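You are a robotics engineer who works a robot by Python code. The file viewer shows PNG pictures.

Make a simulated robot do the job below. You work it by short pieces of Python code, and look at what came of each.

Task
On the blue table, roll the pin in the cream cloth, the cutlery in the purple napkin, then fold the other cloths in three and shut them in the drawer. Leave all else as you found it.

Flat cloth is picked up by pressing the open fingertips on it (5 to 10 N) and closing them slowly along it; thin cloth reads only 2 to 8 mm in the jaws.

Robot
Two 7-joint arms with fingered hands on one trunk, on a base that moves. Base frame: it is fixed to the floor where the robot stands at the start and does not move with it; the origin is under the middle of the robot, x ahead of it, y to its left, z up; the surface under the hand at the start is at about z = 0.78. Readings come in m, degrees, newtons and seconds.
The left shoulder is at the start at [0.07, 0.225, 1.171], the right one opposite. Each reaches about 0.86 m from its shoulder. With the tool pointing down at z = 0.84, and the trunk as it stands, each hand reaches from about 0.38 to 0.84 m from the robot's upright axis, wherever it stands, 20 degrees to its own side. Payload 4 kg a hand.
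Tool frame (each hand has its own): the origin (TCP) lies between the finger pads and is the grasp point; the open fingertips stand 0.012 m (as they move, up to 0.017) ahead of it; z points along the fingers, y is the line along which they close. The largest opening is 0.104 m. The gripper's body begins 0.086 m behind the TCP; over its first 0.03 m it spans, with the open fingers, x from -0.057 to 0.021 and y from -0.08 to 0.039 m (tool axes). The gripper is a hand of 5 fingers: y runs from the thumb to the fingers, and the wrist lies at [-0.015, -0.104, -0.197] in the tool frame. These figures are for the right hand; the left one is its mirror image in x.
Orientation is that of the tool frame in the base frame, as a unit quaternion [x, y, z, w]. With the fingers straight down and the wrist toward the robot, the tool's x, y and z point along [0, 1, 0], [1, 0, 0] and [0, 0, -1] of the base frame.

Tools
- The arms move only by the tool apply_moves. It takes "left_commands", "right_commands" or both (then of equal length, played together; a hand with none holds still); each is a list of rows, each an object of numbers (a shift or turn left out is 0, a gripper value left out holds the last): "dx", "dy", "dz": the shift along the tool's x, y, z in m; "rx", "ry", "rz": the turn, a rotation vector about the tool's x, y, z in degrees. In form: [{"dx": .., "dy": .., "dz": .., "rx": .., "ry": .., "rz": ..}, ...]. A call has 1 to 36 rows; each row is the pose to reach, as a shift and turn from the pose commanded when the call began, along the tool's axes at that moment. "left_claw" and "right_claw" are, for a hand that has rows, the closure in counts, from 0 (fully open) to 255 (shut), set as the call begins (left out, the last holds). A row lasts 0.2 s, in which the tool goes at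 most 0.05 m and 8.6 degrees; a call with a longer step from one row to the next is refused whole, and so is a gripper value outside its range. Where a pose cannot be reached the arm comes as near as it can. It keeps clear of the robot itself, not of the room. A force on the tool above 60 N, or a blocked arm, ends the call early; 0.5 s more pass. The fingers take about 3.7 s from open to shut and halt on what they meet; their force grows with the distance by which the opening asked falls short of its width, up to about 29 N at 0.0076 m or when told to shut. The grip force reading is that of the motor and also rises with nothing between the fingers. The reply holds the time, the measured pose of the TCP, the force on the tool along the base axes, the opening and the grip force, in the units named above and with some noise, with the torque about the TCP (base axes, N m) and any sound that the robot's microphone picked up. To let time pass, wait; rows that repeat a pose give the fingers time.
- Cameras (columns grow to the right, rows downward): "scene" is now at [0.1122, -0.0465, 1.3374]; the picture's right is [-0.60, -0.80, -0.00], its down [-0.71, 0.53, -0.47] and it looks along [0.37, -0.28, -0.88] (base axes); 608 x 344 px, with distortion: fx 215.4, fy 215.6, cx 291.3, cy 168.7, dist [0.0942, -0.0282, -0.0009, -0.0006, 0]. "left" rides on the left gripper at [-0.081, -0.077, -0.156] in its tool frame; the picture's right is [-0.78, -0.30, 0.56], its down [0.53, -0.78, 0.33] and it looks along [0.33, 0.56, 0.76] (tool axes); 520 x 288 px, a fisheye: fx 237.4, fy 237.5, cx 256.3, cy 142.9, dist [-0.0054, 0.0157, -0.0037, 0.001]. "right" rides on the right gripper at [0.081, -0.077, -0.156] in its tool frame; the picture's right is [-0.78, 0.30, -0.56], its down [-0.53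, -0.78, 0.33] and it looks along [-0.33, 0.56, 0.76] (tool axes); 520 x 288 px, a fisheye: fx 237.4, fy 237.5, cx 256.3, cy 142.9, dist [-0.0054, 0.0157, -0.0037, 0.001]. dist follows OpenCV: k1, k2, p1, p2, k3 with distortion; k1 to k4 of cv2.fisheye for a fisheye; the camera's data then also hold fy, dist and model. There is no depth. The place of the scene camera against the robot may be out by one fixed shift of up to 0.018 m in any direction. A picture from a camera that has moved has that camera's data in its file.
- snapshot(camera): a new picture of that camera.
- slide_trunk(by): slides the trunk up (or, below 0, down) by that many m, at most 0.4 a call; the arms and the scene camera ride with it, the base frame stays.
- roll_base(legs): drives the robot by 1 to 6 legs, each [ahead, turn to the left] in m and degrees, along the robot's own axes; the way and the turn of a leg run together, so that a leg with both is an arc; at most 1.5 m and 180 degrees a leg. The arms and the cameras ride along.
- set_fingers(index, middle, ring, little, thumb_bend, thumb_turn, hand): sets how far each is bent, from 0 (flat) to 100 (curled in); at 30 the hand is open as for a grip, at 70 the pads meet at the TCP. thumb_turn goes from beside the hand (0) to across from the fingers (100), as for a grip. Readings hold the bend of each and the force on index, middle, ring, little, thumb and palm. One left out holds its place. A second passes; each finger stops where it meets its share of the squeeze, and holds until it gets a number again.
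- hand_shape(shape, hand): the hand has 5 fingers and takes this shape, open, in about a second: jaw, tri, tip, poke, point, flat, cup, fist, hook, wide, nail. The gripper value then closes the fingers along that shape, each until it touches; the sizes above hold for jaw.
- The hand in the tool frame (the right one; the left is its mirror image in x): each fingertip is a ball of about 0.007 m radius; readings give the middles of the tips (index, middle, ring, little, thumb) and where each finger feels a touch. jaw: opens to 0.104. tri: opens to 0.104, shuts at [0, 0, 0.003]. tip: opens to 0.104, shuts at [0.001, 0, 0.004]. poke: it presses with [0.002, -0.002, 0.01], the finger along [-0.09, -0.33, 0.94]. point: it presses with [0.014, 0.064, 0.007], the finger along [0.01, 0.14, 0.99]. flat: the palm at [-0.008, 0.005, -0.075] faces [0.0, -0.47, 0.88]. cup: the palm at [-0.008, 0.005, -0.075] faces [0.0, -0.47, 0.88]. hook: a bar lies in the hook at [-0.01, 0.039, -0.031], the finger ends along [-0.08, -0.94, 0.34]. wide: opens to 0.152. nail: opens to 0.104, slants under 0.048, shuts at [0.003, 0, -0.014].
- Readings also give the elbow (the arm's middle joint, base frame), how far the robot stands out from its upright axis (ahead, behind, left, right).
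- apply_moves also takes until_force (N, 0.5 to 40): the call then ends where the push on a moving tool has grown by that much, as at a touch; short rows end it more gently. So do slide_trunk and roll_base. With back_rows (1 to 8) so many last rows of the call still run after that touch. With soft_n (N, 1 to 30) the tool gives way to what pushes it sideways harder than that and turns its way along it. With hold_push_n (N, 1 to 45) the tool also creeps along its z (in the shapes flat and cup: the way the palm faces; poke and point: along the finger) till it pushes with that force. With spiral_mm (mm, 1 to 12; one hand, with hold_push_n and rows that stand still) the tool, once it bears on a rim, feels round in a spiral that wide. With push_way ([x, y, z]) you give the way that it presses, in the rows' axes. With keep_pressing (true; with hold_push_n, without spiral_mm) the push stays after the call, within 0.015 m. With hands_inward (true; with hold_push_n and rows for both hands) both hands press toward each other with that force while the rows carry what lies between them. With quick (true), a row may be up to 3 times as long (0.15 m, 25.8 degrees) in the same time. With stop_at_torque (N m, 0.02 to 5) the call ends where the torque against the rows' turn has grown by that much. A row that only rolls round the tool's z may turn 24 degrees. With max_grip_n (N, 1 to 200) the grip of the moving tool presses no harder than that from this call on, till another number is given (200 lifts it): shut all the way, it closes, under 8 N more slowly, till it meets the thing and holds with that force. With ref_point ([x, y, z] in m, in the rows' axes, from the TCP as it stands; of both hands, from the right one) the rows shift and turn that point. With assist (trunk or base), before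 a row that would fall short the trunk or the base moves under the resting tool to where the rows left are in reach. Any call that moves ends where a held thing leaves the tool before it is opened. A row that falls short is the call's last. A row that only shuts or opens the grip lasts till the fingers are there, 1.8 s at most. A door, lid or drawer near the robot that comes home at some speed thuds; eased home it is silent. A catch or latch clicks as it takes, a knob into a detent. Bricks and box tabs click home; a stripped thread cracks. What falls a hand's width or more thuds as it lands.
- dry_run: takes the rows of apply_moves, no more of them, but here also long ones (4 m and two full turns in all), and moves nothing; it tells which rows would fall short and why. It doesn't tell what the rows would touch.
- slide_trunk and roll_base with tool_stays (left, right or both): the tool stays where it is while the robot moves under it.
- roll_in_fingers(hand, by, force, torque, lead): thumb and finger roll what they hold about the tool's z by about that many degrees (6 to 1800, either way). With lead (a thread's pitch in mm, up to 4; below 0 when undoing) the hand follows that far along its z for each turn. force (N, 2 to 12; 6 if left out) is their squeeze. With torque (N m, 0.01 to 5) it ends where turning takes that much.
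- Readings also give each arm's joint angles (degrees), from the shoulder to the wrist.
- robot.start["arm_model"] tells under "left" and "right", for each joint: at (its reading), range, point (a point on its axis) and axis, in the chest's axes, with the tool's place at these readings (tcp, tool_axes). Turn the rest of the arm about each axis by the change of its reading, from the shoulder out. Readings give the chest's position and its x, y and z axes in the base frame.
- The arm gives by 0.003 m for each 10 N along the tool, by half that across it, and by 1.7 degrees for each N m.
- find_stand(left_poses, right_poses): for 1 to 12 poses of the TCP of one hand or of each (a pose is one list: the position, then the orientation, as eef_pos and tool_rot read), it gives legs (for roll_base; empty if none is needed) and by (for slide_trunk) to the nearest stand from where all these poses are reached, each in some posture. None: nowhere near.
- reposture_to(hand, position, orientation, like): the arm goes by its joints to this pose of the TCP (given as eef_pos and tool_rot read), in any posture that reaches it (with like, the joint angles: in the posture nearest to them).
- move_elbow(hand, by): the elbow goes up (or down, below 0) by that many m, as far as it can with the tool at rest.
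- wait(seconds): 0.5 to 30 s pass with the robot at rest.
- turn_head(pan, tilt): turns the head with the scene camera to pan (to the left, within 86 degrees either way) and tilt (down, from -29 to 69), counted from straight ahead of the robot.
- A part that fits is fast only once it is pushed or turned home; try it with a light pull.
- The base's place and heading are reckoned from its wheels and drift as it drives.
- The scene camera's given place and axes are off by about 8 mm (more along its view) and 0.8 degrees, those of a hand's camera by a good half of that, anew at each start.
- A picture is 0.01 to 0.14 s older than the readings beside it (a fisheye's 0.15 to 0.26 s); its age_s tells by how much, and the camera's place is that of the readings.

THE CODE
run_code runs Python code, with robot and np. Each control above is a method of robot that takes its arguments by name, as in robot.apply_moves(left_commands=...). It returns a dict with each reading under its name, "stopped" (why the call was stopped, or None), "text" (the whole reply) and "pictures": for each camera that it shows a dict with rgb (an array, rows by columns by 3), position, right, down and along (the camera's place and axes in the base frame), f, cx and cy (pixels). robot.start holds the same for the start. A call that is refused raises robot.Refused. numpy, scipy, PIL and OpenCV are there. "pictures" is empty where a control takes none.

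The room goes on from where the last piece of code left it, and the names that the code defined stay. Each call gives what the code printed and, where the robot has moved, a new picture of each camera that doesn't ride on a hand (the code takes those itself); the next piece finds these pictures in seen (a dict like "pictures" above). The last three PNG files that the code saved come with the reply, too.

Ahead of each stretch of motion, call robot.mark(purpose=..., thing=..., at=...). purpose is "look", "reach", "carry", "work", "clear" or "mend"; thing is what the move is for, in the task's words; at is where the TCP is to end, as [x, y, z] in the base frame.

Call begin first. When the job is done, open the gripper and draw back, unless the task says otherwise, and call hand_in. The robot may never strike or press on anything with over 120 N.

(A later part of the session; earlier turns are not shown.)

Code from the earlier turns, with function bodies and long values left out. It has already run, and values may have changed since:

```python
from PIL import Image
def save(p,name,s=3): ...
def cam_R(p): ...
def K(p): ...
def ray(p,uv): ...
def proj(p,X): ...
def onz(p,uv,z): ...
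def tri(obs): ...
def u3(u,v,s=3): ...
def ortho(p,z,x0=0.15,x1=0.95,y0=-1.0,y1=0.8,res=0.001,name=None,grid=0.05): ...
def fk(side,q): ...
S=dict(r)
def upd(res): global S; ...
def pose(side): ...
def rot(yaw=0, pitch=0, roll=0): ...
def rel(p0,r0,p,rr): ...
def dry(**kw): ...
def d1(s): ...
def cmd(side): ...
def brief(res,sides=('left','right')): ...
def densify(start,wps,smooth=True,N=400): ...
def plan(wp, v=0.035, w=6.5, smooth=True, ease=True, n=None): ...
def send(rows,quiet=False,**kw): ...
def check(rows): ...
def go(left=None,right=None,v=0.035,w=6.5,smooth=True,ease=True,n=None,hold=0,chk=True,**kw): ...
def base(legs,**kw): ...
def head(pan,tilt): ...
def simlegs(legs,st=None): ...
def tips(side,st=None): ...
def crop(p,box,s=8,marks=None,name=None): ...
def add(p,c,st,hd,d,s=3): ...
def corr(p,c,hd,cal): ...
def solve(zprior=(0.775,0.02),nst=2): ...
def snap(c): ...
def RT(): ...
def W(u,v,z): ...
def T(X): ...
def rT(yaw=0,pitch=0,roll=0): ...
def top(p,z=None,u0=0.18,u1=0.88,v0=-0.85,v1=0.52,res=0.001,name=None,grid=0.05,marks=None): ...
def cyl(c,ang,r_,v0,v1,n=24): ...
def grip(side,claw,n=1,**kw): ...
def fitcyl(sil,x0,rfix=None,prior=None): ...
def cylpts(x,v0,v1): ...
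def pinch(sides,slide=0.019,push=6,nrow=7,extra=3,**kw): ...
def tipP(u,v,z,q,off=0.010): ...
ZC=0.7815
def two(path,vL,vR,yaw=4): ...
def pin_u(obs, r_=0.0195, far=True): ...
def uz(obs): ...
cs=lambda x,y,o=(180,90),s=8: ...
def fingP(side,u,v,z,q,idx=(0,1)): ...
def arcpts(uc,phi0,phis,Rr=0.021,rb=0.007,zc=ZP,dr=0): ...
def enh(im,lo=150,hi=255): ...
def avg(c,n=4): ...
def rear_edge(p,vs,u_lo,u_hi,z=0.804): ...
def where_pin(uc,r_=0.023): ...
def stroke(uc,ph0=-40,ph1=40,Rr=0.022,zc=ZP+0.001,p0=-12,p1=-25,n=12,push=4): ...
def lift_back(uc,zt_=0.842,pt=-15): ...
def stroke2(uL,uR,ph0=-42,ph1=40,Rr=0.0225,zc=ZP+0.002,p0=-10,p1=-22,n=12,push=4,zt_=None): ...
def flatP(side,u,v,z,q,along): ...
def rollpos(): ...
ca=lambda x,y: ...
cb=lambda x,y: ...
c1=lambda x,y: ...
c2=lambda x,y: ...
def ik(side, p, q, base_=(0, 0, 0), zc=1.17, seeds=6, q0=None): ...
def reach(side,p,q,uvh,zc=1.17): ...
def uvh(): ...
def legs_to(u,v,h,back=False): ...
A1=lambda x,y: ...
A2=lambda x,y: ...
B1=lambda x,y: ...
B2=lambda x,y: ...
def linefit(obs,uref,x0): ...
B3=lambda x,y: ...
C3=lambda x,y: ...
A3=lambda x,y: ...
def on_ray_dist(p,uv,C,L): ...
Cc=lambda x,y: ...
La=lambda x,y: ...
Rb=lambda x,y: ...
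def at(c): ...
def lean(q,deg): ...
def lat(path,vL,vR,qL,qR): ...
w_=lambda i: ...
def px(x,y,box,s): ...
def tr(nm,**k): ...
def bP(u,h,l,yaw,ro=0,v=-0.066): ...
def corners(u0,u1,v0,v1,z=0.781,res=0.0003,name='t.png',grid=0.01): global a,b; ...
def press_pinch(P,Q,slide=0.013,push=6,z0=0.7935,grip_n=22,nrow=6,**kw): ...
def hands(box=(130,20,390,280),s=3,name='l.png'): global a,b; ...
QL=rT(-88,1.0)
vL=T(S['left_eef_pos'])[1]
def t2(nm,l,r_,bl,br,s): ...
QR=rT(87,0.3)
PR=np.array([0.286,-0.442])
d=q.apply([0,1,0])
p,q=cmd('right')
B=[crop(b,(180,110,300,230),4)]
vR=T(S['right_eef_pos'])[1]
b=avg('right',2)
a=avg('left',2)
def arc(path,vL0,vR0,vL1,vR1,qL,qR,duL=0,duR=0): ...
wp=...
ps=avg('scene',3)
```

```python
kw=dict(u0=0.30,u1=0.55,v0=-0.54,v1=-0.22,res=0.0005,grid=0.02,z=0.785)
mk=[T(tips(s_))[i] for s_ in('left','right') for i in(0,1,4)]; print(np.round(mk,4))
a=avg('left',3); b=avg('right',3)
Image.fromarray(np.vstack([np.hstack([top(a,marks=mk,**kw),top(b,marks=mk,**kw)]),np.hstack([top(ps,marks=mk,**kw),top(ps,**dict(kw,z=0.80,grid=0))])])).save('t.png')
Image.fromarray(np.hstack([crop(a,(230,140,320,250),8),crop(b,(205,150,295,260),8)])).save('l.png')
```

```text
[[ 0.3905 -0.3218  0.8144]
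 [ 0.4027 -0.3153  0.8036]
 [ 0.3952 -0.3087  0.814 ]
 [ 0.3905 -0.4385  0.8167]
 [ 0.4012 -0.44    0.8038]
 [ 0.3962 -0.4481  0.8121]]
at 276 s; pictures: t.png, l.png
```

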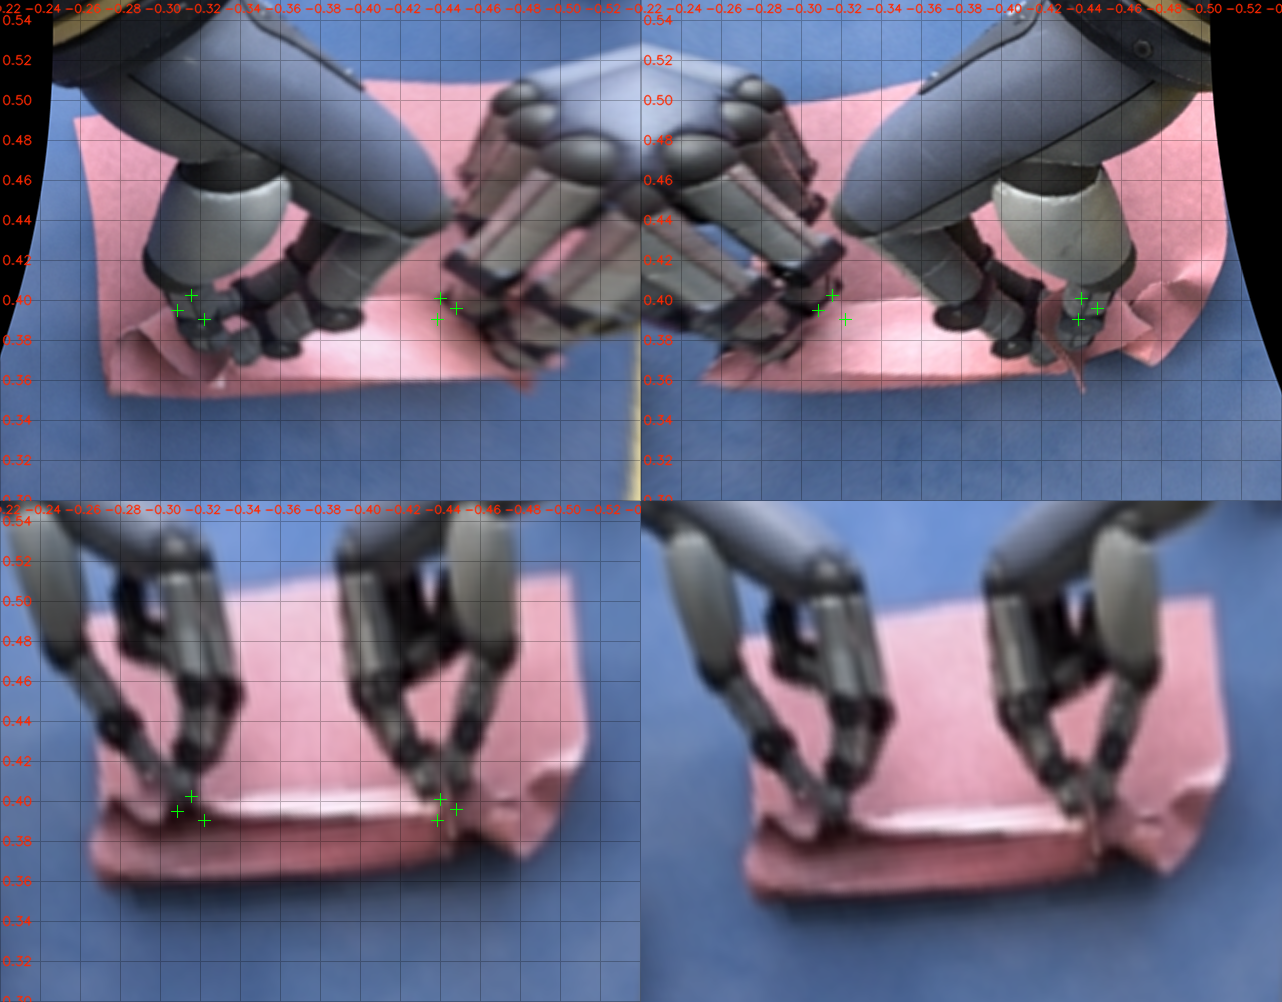

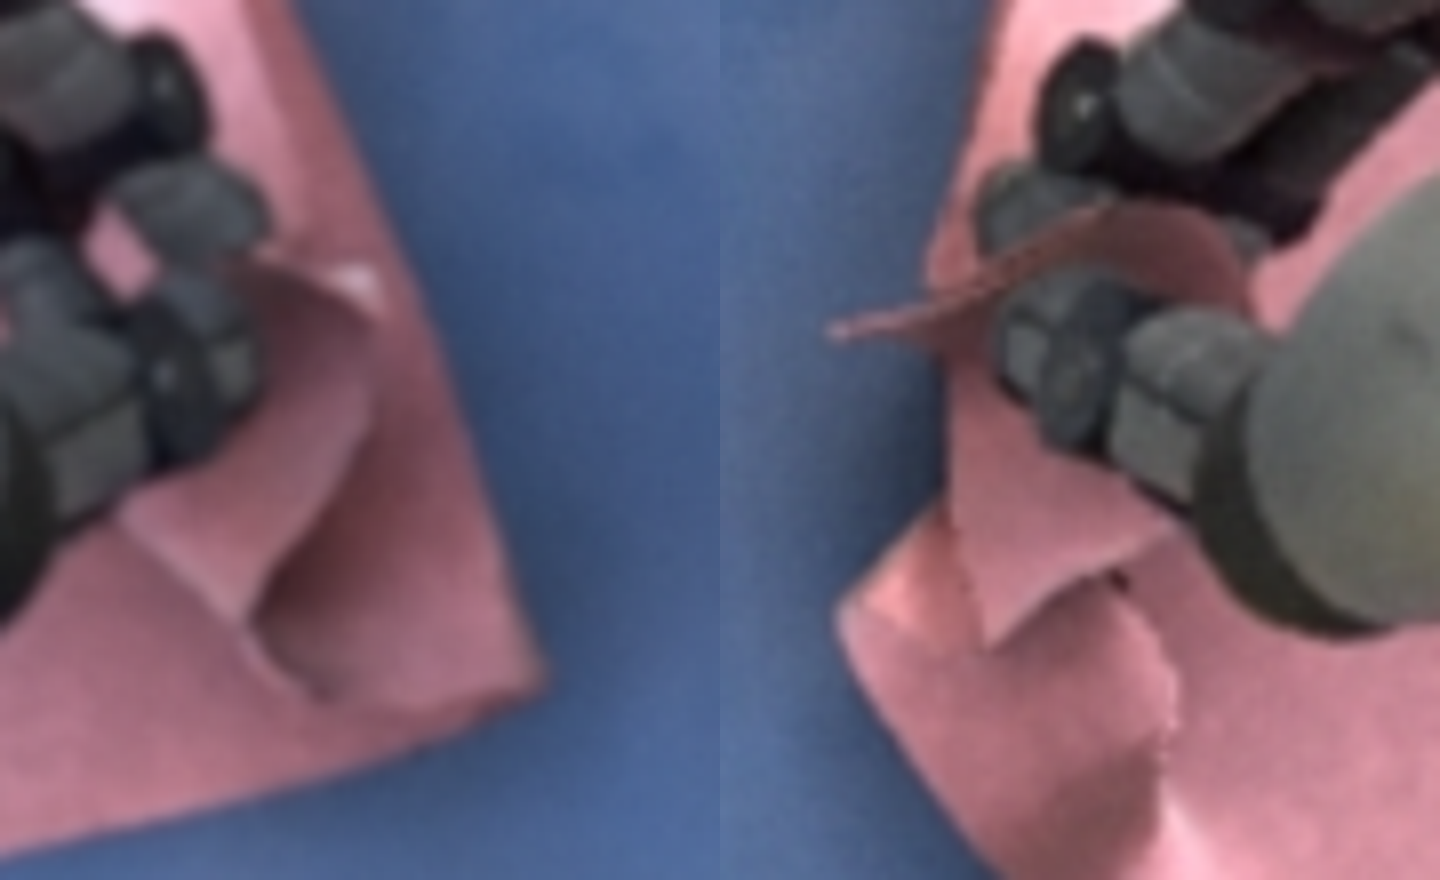

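```python
robot.mark(purpose='mend',thing='pink cloth',at=list(map(float,W(0.265,-0.446,0.795))))
wp=arc([(0.378,0.052,38),(0.338,0.072,20),(0.295,0.056,5),(0.268,0.026,0),(0.264,0.014,0)],-0.311,-0.443,-0.311,-0.447,QL,QR)
go(**wp,v=0.016,w=4.5)
ps=avg('scene',3); corners(0.22,0.54,-0.56,-0.20,res=0.0005,grid=0.02); hands()
```

```text
t=278.9 stopped=None
 left pos=[0.307, -0.2659, 0.798] F=[0.6, 0.0, -0.3] open=0.0000 grip=19.4 ff=[0.0, 0.1, 0.0, 0.0, 0.0, 0.1]
 right pos=[0.3288, -0.4031, 0.7984] F=[0.2, -1.1, 1.2] open=0.0000 grip=18.5 ff=[0.1, 0.0, 0.1, 0.0, 0.0, 0.1]
 NOTE: left joints allow a turn about the tool's z of: [210.0, -70.0] | right joints allow a turn about the tool's z of: [100.0, -190.0]
[[ 0.2529 -0.319   0.7942]
 [ 0.2622 -0.3115  0.7991]
 [ 0.2554 -0.4427  0.7948]
 [ 0.2634 -0.4529  0.7974]]
at 279 s; pictures: scene, t.png, l.png
```

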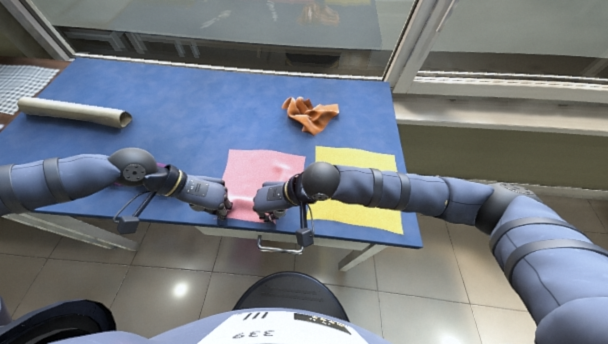

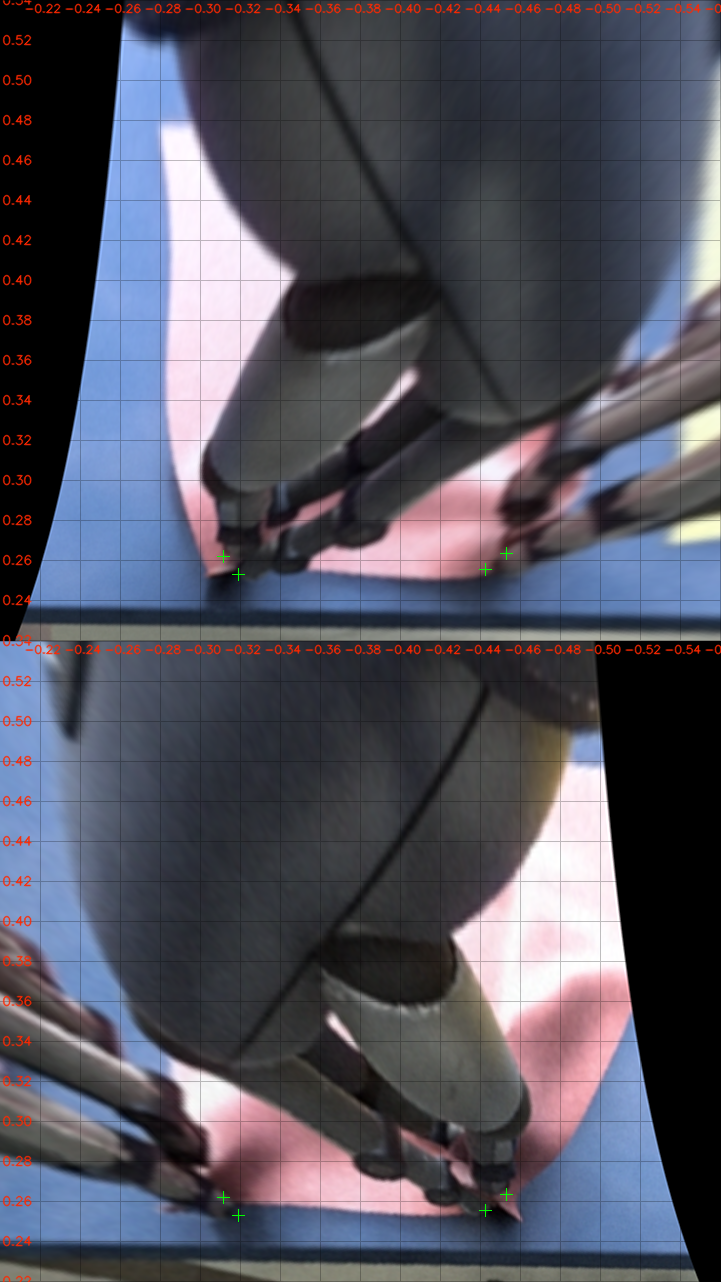

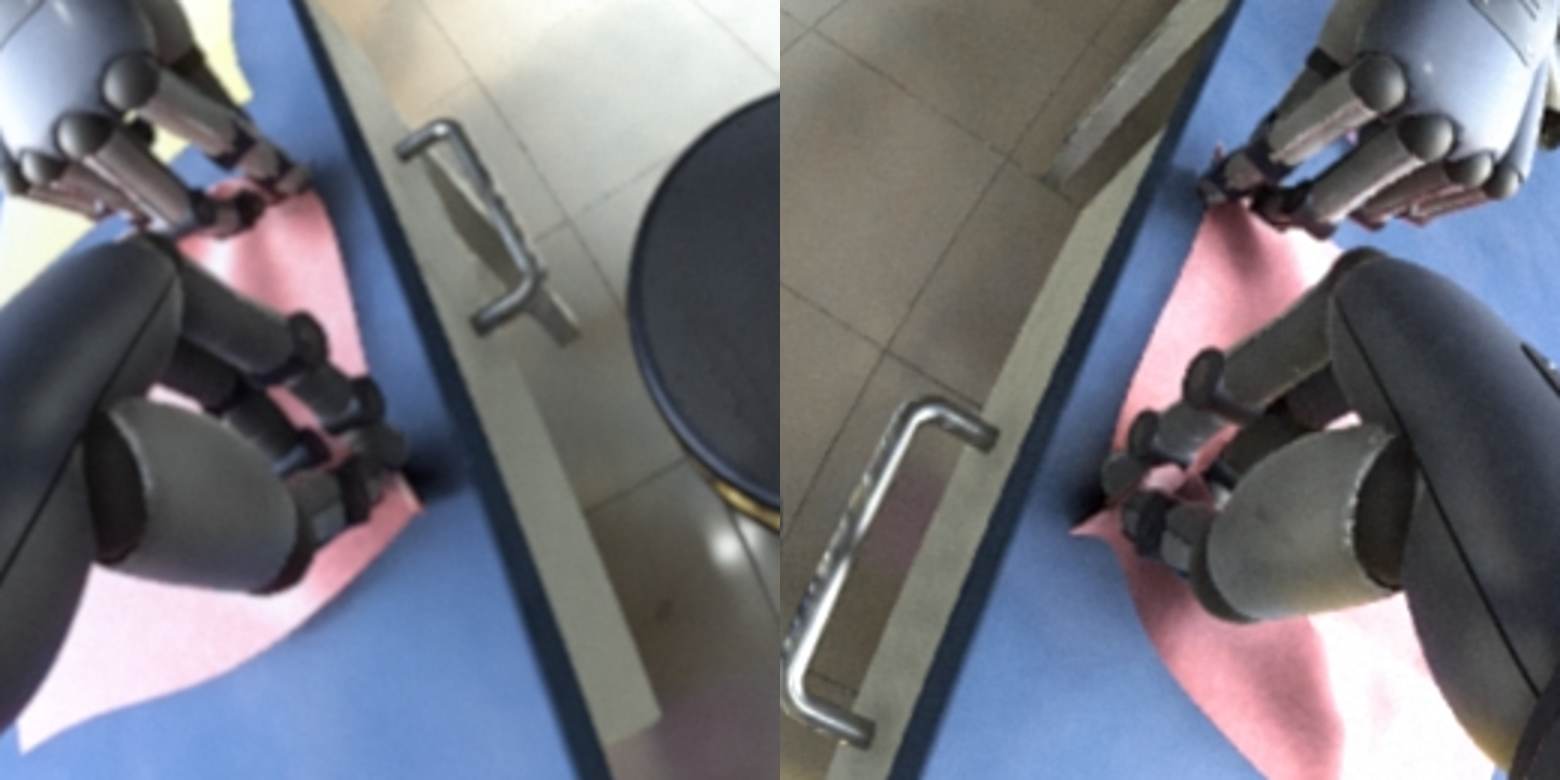

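```python
send({'left':[(W(0.262,-0.311,0.7935),QL)],'right':[(W(0.262,-0.447,0.7935),QR)]},quiet=True)
send({'left':[cmd('left')]*3,'right':[cmd('right')]*3},hold_push_n=4)
pL,qL=cmd('left'); pR,qR=cmd('right')
n=10
send({'left':[(pL+W(-0.003,0.002,0)*(i+1)/n,qL) for i in range(n)],'right':[(pR+W(-0.003,-0.038,0)*(i+1)/n,qR) for i in range(n)]},hold_push_n=4,left_claw=135,right_claw=135)
print(np.round(T(tips('left'))[[0,1,4]],4),np.round(T(tips('right'))[[0,1,4]],4))
hands()
```

```text
t=280.3 stopped=None
 left pos=[0.3054, -0.2667, 0.7921] F=[-1.2, 0.9, 4.6] open=0.0002 grip=20.2 ff=[4.4, 0.1, 0.0, 0.0, 0.1, 0.0]
 right pos=[0.3265, -0.4031, 0.7937] F=[1.2, -1.3, 4.1] open=0.0000 grip=18.6 ff=[0.0, 0.0, 0.0, 0.1, 0.1, 0.0]
 NOTE: left joints allow a turn about the tool's z of: [210.0, -80.0] | right joints allow a turn about the tool's z of: [100.0, -190.0]
t=282.8 stopped=None
 left pos=[0.3023, -0.2651, 0.7925] F=[0.5, 3.3, 5.7] open=0.0484 grip=0.1 ff=[0.0, 0.0, 0.0, 0.1, 4.8, 0.1]
 right pos=[0.3292, -0.4409, 0.7926] F=[-0.6, 1.4, 5.6] open=0.0490 grip=0.0 ff=[0.1, 0.0, 0.0, 0.0, 0.0, 0.0]
 NOTE: left joints allow a turn about the tool's z of: [210.0, -80.0] | right joints allow a turn about the tool's z of: [110.0, -200.0]
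[[ 0.2508 -0.3409  0.7893]
 [ 0.267  -0.3386  0.7885]
 [ 0.2579 -0.2744  0.7884]] [[ 0.2511 -0.4535  0.7882]
 [ 0.2698 -0.4545  0.7892]
 [ 0.2583 -0.518   0.7889]]
at 283 s; pictures: scene, l.png
```

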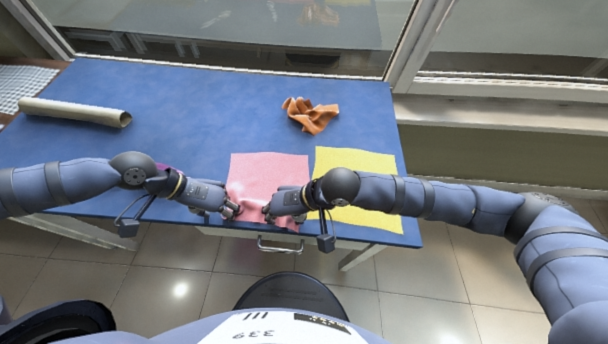

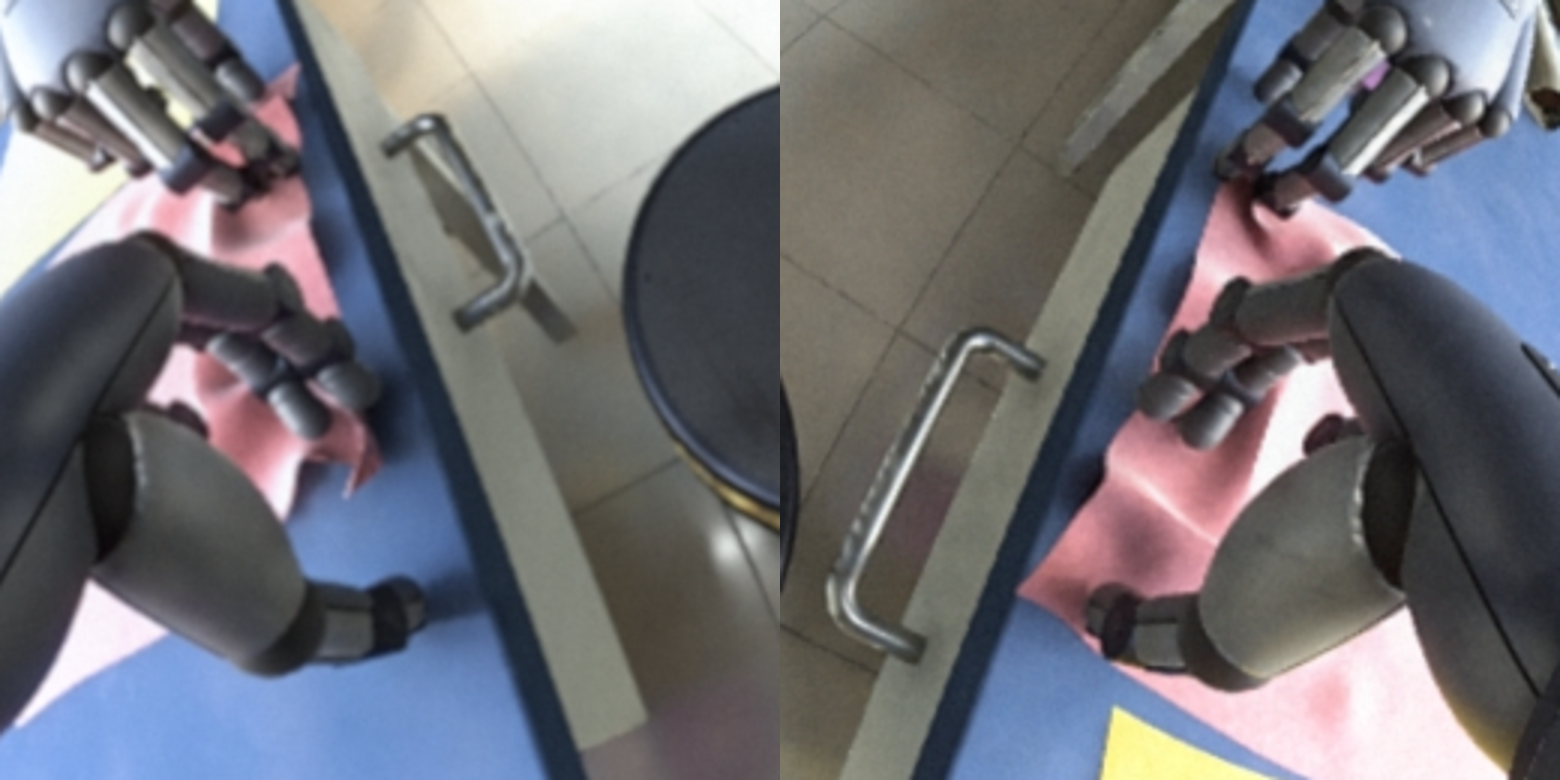

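```python
a=avg('left',5); b=avg('right',5); ps=avg('scene',4)
Image.fromarray(np.hstack([crop(a,(180,110,280,210),8),crop(b,(255,30,355,130),8)])).save('l.png')
kw=dict(u0=0.21,u1=0.50,v0=-0.56,v1=-0.24,res=0.0005,grid=0.02,z=0.783)
mk=[T(tips(s_))[i] for s_ in('left','right') for i in(0,1,4)]
Image.fromarray(np.hstack([top(a,marks=mk,**kw),top(ps,marks=mk,**kw)])).save('t.png')
```

```text
at 283 s; pictures: l.png, t.png
```

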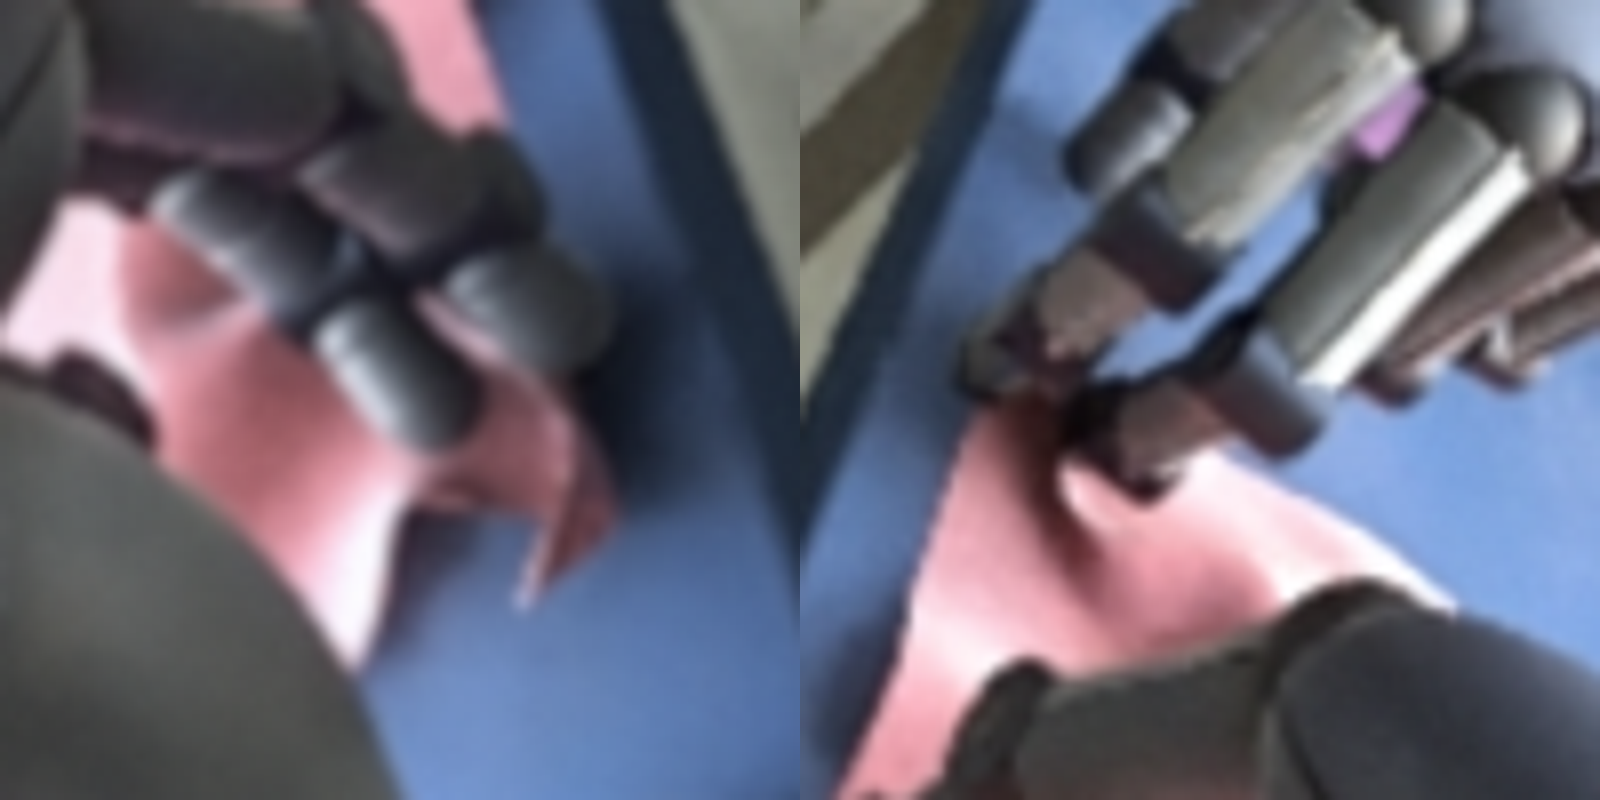

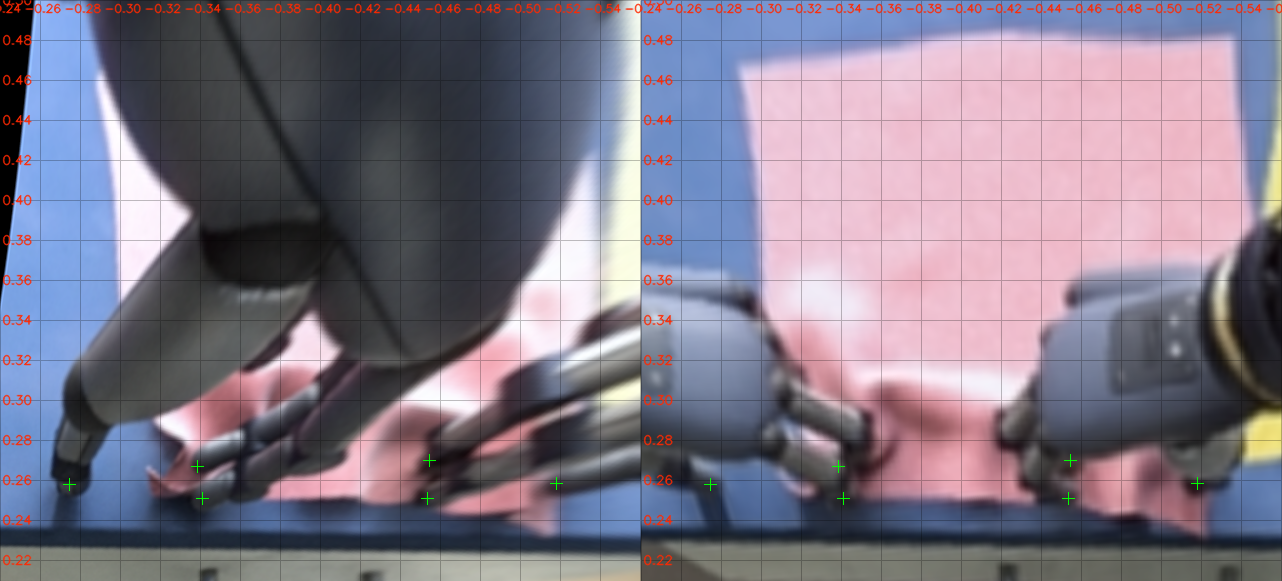

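```python
pR,qR=cmd('right'); Q1=rT(-88,-6)
# left: fingertips (tool y=+0.031) stay on the cloth while the thumb comes up, then stroke outward
f0=np.array([0.259,-0.340]); 
def fpose(u,v,q,y=0.032,zb=0.7885): return (W(u,v,zb)-q.apply([0,y,0.004]),q)
path=[(0.259,-0.340),(0.259,-0.340),(0.258,-0.335),(0.256,-0.327),(0.254,-0.318),(0.252,-0.309),(0.251,-0.300),(0.250,-0.291),(0.249,-0.283),(0.249,-0.279)]
send({'left':[fpose(u,v,Q1) for u,v in path],'right':[(pR,qR)]*len(path)},hold_push_n=4)
print(np.round(T(tips('left'))[[0,1,4]],4),np.round(T(tips('right'))[[0,1,4]],4))
hands()
```

```text
t=285.3 stopped=None
 left pos=[0.282, -0.2076, 0.7957] F=[0.3, -2.1, 2.6] open=0.0493 grip=0.0 ff=[0.0, 0.1, 0.1, 0.1, 0.0, 0.0]
 right pos=[0.3295, -0.4409, 0.7923] F=[-0.6, 1.5, 3.6] open=0.0490 grip=0.0 ff=[0.1, 0.1, 0.0, 0.1, 0.1, 0.1]
 NOTE: left joints allow a turn about the tool's z of: [200.0, -30.0] | right joints allow a turn about the tool's z of: [110.0, -200.0]
[[ 0.2394 -0.2805  0.7891]
 [ 0.2578 -0.2791  0.7883]
 [ 0.2456 -0.2155  0.7953]] [[ 0.2515 -0.4535  0.7879]
 [ 0.2693 -0.4542  0.7884]
 [ 0.2576 -0.5177  0.7889]]
at 285 s; pictures: scene, l.png
```

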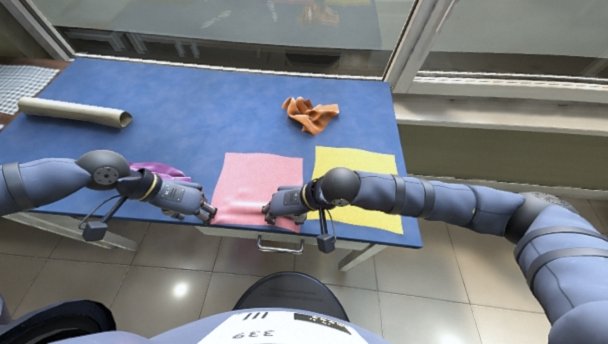

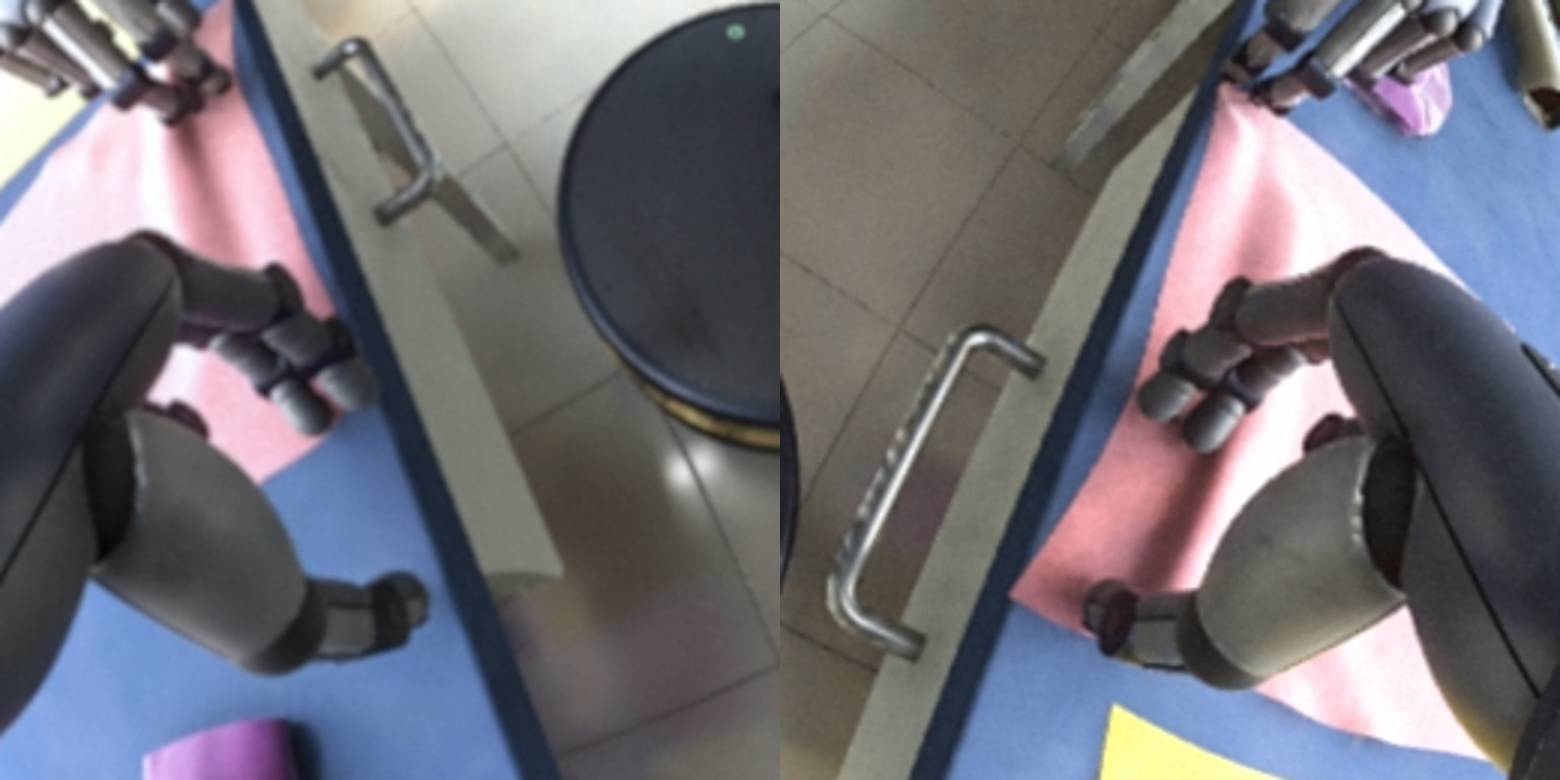

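```python
ps=avg('scene',5)
kw=dict(u0=0.20,u1=0.52,v0=-0.57,v1=-0.23,res=0.0005,grid=0.02,z=ZC)
Image.fromarray(np.vstack([np.hstack([top(a,**kw),top(b,**kw)]),np.hstack([top(ps,**kw),top(ps,**dict(kw,grid=0))])])).save('t.png')
```

```text
at 286 s; pictures: t.png
```

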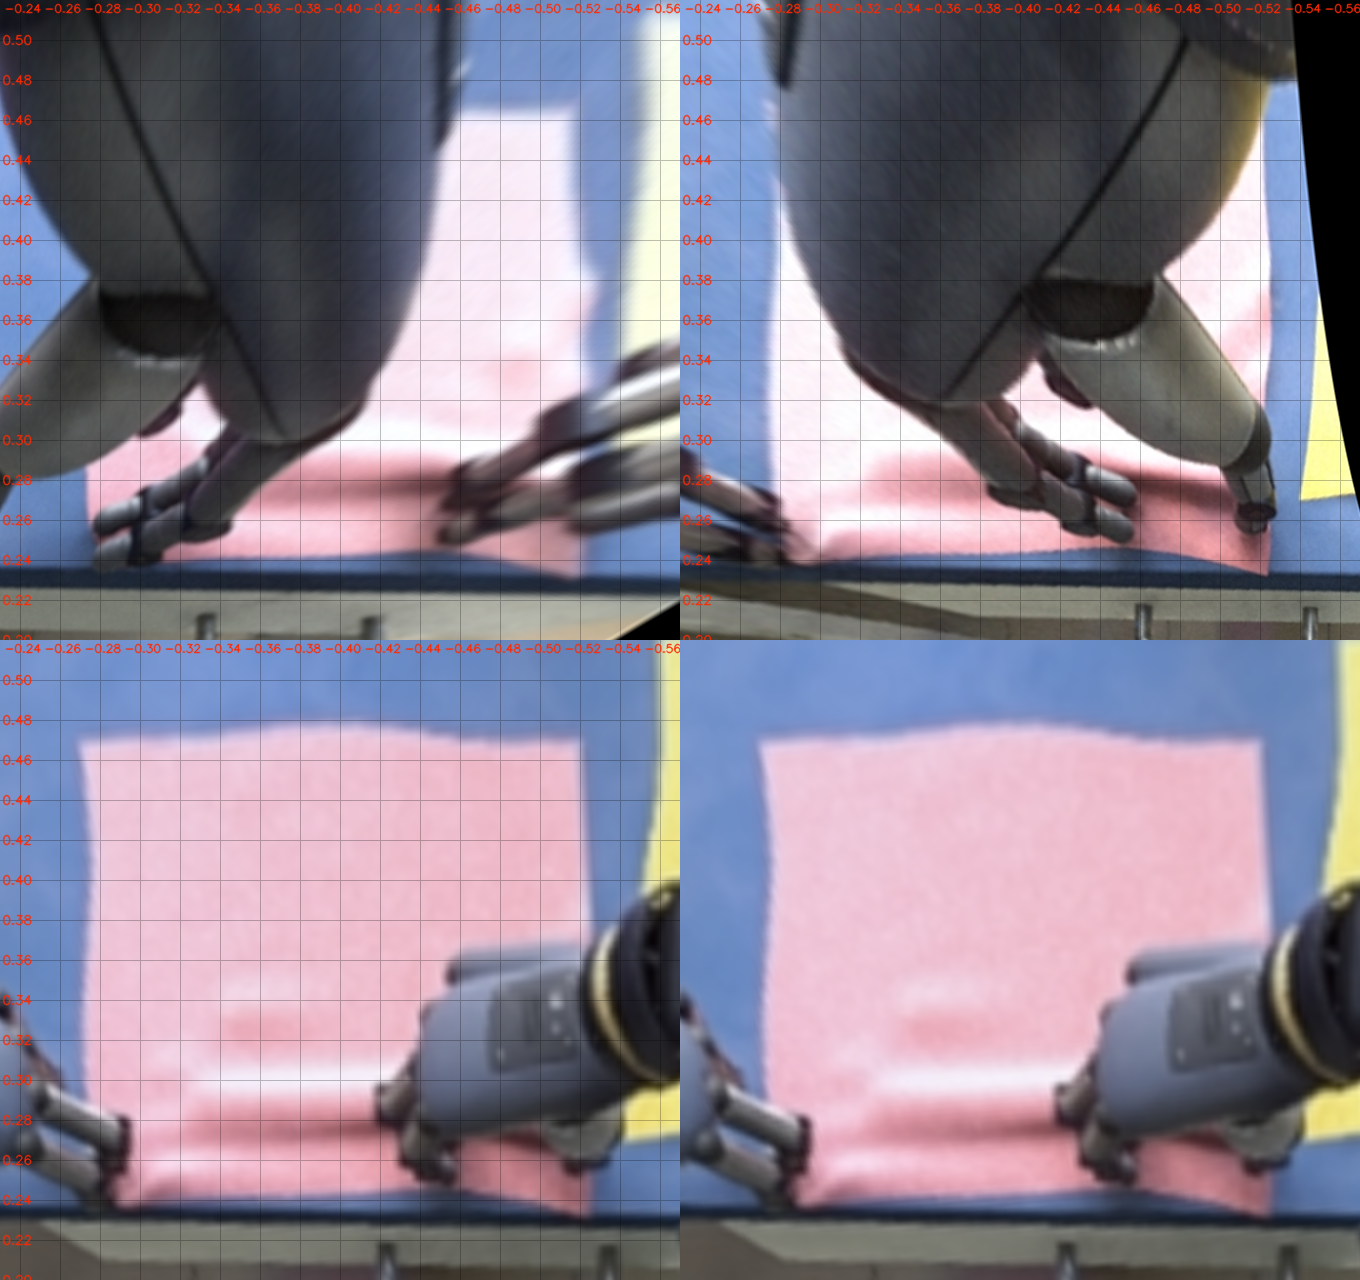

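```python
QL0=rT(0,0.5); QR0=rT(0,0.5); VL,VR=-0.291,-0.501
robot.mark(purpose='mend',thing='pink cloth',at=list(map(float,W(0.305,VR,0.793))))
pL,qL=cmd('left'); pR,qR=cmd('right')
go(left=[(pL+W(0.003,0,0.018),qL),(W(0.28,-0.262,0.83),rT(-45,0)),(W(0.292,VL,0.815),QL0),(W(0.292,VL,0.797),QL0)],
   right=[(pR+W(0.003,0,0.018),qR),(W(0.28,-0.50,0.83),rT(45,0)),(W(0.292,VR,0.815),QR0),(W(0.292,VR,0.797),QR0)],left_claw=108,right_claw=108,v=0.018,w=7)
print(np.round(T(tips('left'))[[0,1,4]],4),np.round(T(tips('right'))[[0,1,4]],4),S['left_elbow'],S['right_elbow'])
hands((60,20,400,288),2)
```

```text
t=289.4 stopped=None
 left pos=[0.3329, -0.2429, 0.7958] F=[-0.1, -0.1, -0.1] open=0.0572 grip=0.1 ff=[0.1, 0.1, 0.0, 0.1, 0.0, 0.1]
 right pos=[0.3642, -0.4508, 0.797] F=[0.2, -1.3, 2.1] open=0.0598 grip=0.0 ff=[0.1, 0.0, 0.0, 0.1, 0.0, 0.0]
 NOTE: left joints allow a turn about the tool's z of: [50.0, -80.0] | right joints allow a turn about the tool's z of: [10.0, -280.0]
[[ 0.3282 -0.2987  0.7923]
 [ 0.3281 -0.2824  0.7922]
 [ 0.2541 -0.2905  0.793 ]] [[ 0.3287 -0.4912  0.7927]
 [ 0.3289 -0.5083  0.7937]
 [ 0.2547 -0.5012  0.7932]] [0.091, 0.024, 1.067] [0.297, -0.7739, 0.895]
at 289 s; pictures: scene, l.png
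```

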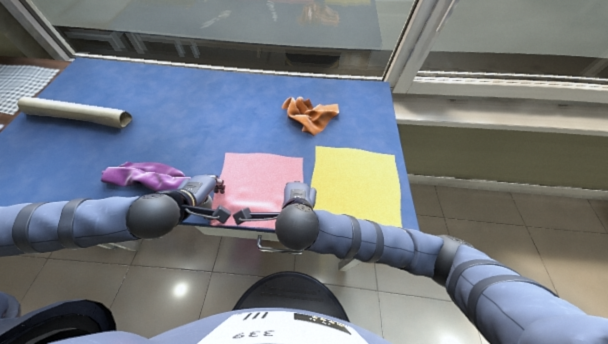

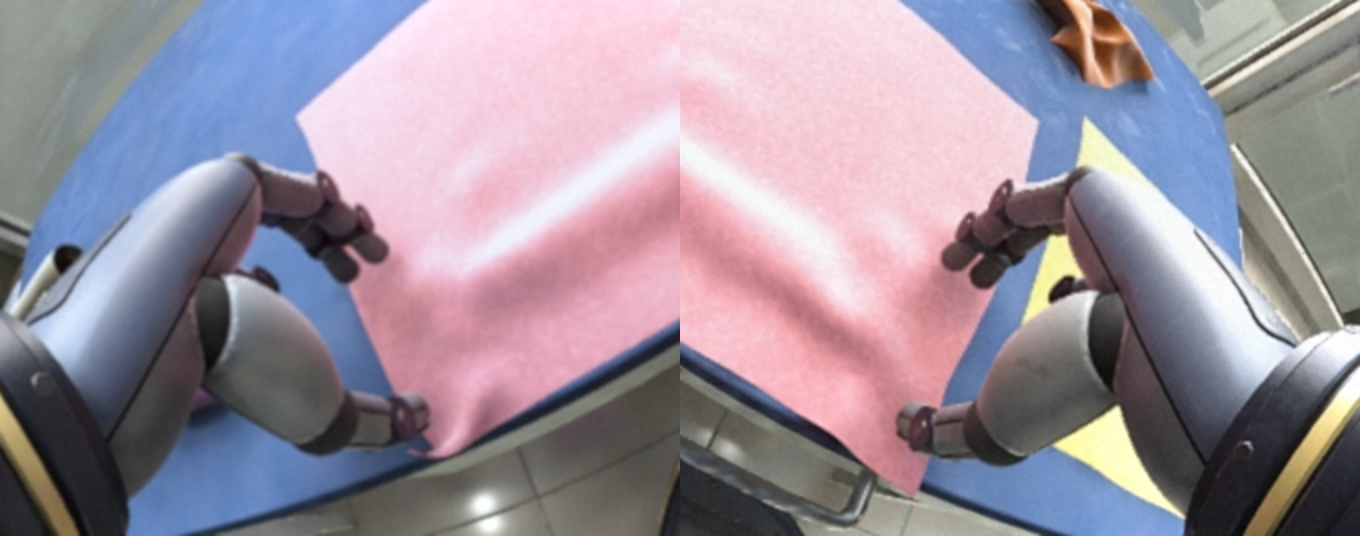

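```python
def both(u,z,vL=None,vR=None,qL=None,qR=None): return dict(left=(W(u,VL if vL is None else vL,z),qL or QL0),right=(W(u,VR if vR is None else vR,z),qR or QR0))
def rows2(L): return {s_:[x[s_] for x in L] for s_ in('left','right')}
send(rows2([both(0.292,0.7935)]),quiet=True)
send(rows2([both(0.292,0.7935)]*2),hold_push_n=4,quiet=True)
z=np.mean([cmd('left')[0][2],cmd('right')[0][2]])
send(rows2([both(0.292+0.032*(i+1)/6,z) for i in range(6)]),hold_push_n=4,left_claw=55,right_claw=55)
robot.mark(purpose='reach',thing='pink cloth',at=list(map(float,W(0.415,VR,0.793))))
wp=rows2([both(0.328,0.812),both(0.37,0.822),both(0.412,0.810)])
go(**wp,v=0.02,left_claw=122,right_claw=122)
ps=avg('scene',4); a=avg('left',3); b=avg('right',3)
kw=dict(u0=0.20,u1=0.54,v0=-0.57,v1=-0.23,res=0.0005,grid=0.02,z=ZC)
mk=[T(tips(s_))[i] for s_ in('left','right') for i in(0,1,4)]; print(np.round(mk,4))
Image.fromarray(np.vstack([np.hstack([top(a,marks=mk,**kw),top(b,marks=mk,**kw)]),np.hstack([top(ps,**kw),top(ps,**dict(kw,grid=0))])])).save('t.png')
```

```text
t=292.4 stopped=None
 left pos=[0.3645, -0.239, 0.7921] F=[-1.3, -1.0, 3.0] open=0.0470 grip=2.3 ff=[0.0, 0.0, 0.1, 0.0, 0.0, 0.0]
 right pos=[0.3972, -0.4466, 0.7917] F=[-1.4, -0.7, 3.3] open=0.0805 grip=0.1 ff=[0.0, 0.0, 0.0, 0.0, 0.1, 0.0]
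 NOTE: left joints allow a turn about the tool's z of: [50.0, -50.0] | right joints allow a turn about the tool's z of: [20.0, -270.0]
t=295.2 stopped=None
 left pos=[0.4505, -0.2239, 0.8093] F=[-1.4, 0.6, -0.1] open=0.0551 grip=0.0 ff=[0.0, 0.0, 0.0, 0.1, 0.0, 0.0]
 right pos=[0.4826, -0.4327, 0.8095] F=[-1.4, -2.0, 0.9] open=0.0542 grip=0.1 ff=[0.0, 0.1, 0.1, 0.1, 0.0, 0.0]
 NOTE: left joints allow a turn about the tool's z of: [230.0, -100.0] | right joints allow a turn about the tool's z of: [30.0, -240.0]
[[ 0.4454 -0.2995  0.806 ]
 [ 0.4461 -0.2821  0.8062]
 [ 0.3749 -0.289   0.8065]
 [ 0.4459 -0.4916  0.8067]
 [ 0.4455 -0.5088  0.8065]
 [ 0.3764 -0.5001  0.8063]]
at 295 s; pictures: scene, t.png
```

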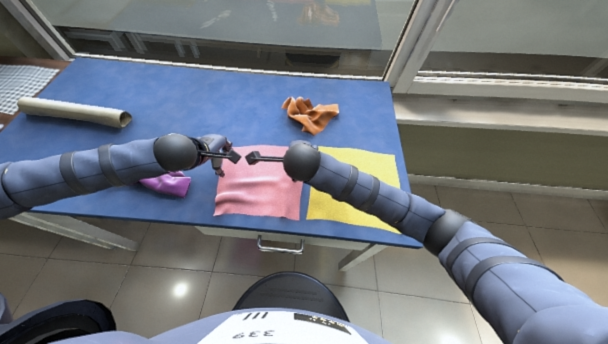

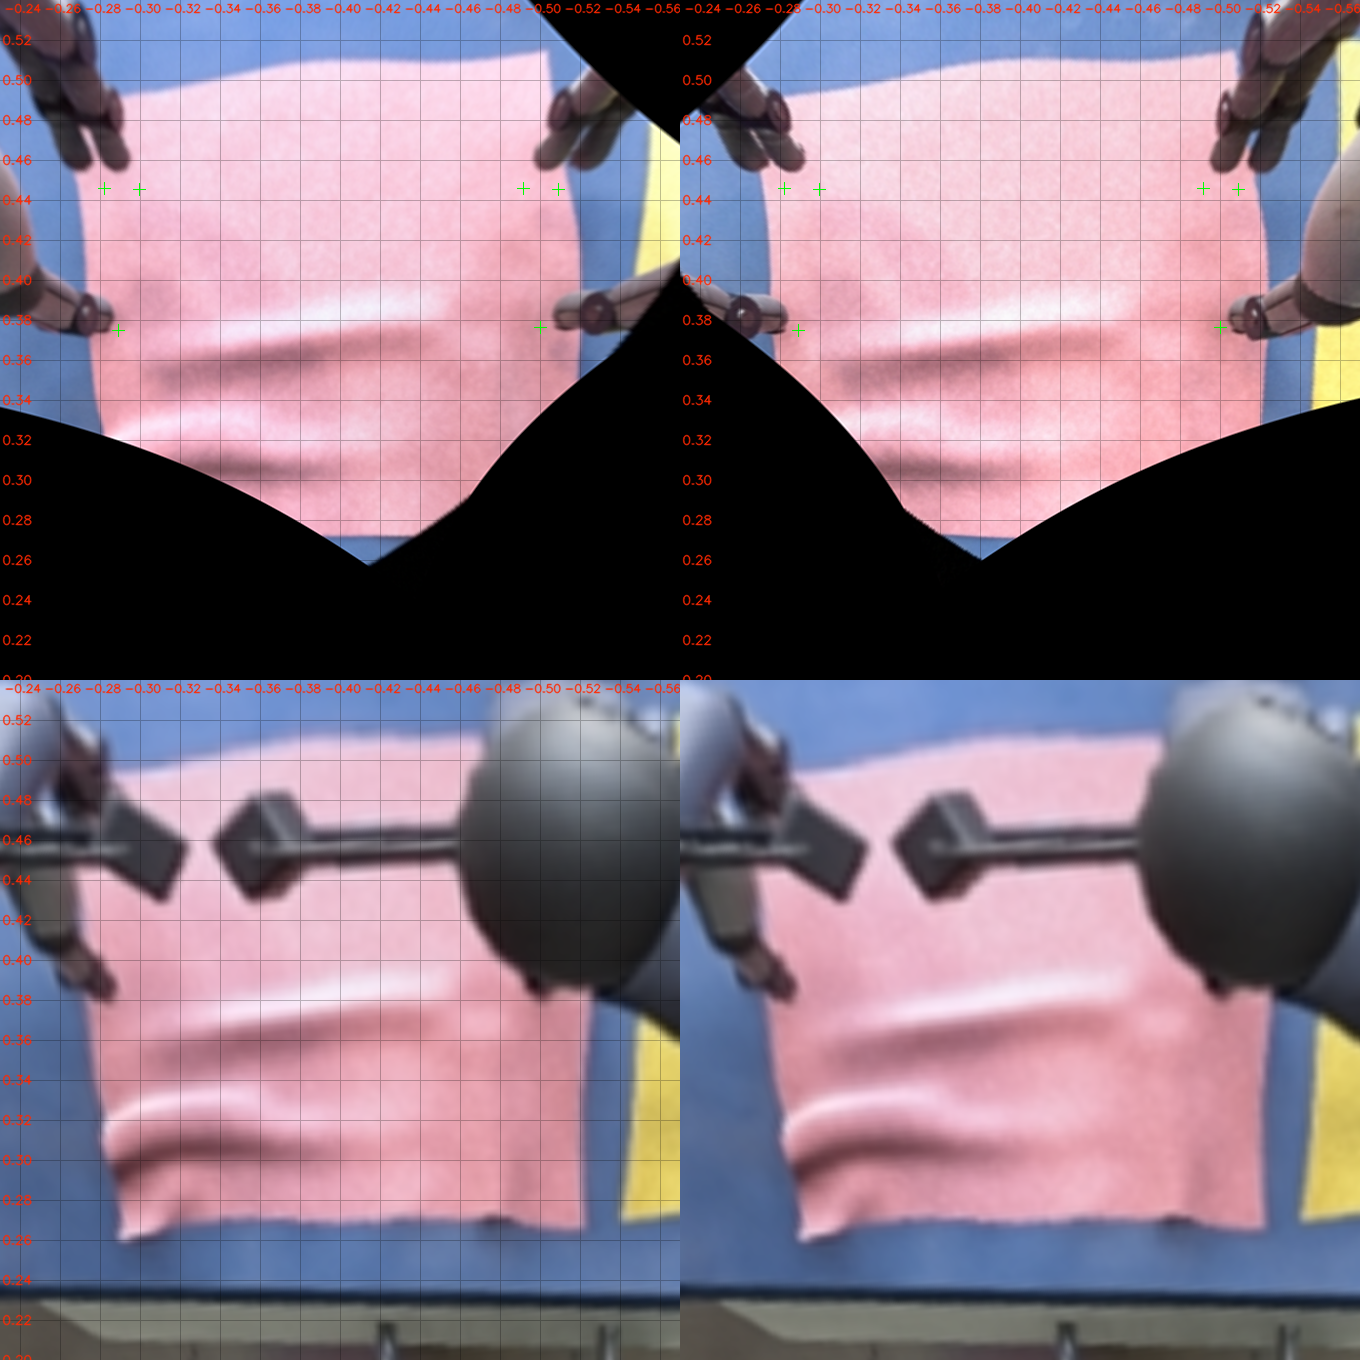

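```python
QL0=rT(5,0.3); QR0=rT(5,0.3)
PL=np.array([0.412,-0.291]); PR=np.array([0.432,-0.4995])
press_pinch(dict(left=PL,right=PR),dict(left=QL0,right=QR0),push=8,slide=0.0,nrow=8,grip_n=16)
for s_ in('left','right'): print(np.round(T(tips(s_))[[0,1,4]],4))
hands((60,20,400,288),2)
```

```text
t=297.7 stopped=None
 left pos=[0.4509, -0.2252, 0.7918] F=[-2.9, -0.6, 9.0] open=0.0542 grip=0.0 ff=[0.0, 0.0, 0.1, 0.1, 0.0, 0.0]
 right pos=[0.502, -0.428, 0.792] F=[0.5, -1.3, 8.8] open=0.0544 grip=0.0 ff=[0.0, 0.0, 0.0, 0.0, 0.1, 0.0]
 NOTE: left joints allow a turn about the tool's z of: [230.0, -100.0] | right joints allow a turn about the tool's z of: [50.0, -220.0]
t=302.9 stopped=None
 left pos=[0.4502, -0.2252, 0.7926] F=[-2.0, -0.1, 7.8] open=0.0000 grip=16.2 ff=[0.0, 0.0, 0.1, 0.1, 1.8, 0.1]
 right pos=[0.5012, -0.4263, 0.7923] F=[-0.6, 2.3, 8.5] open=0.0000 grip=15.9 ff=[0.0, 0.0, 0.1, 0.0, 0.0, 0.1]
 NOTE: left joints allow a turn about the tool's z of: [230.0, -100.0] | right joints allow a turn about the tool's z of: [50.0, -220.0]
[[ 0.4106 -0.3009  0.7901]
 [ 0.41   -0.2824  0.7904]
 [ 0.399  -0.2925  0.7885]]
[[ 0.4314 -0.4899  0.7883]
 [ 0.4322 -0.5065  0.7894]
 [ 0.4191 -0.4994  0.7893]]
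at 303 s; pictures: scene, l.png
```

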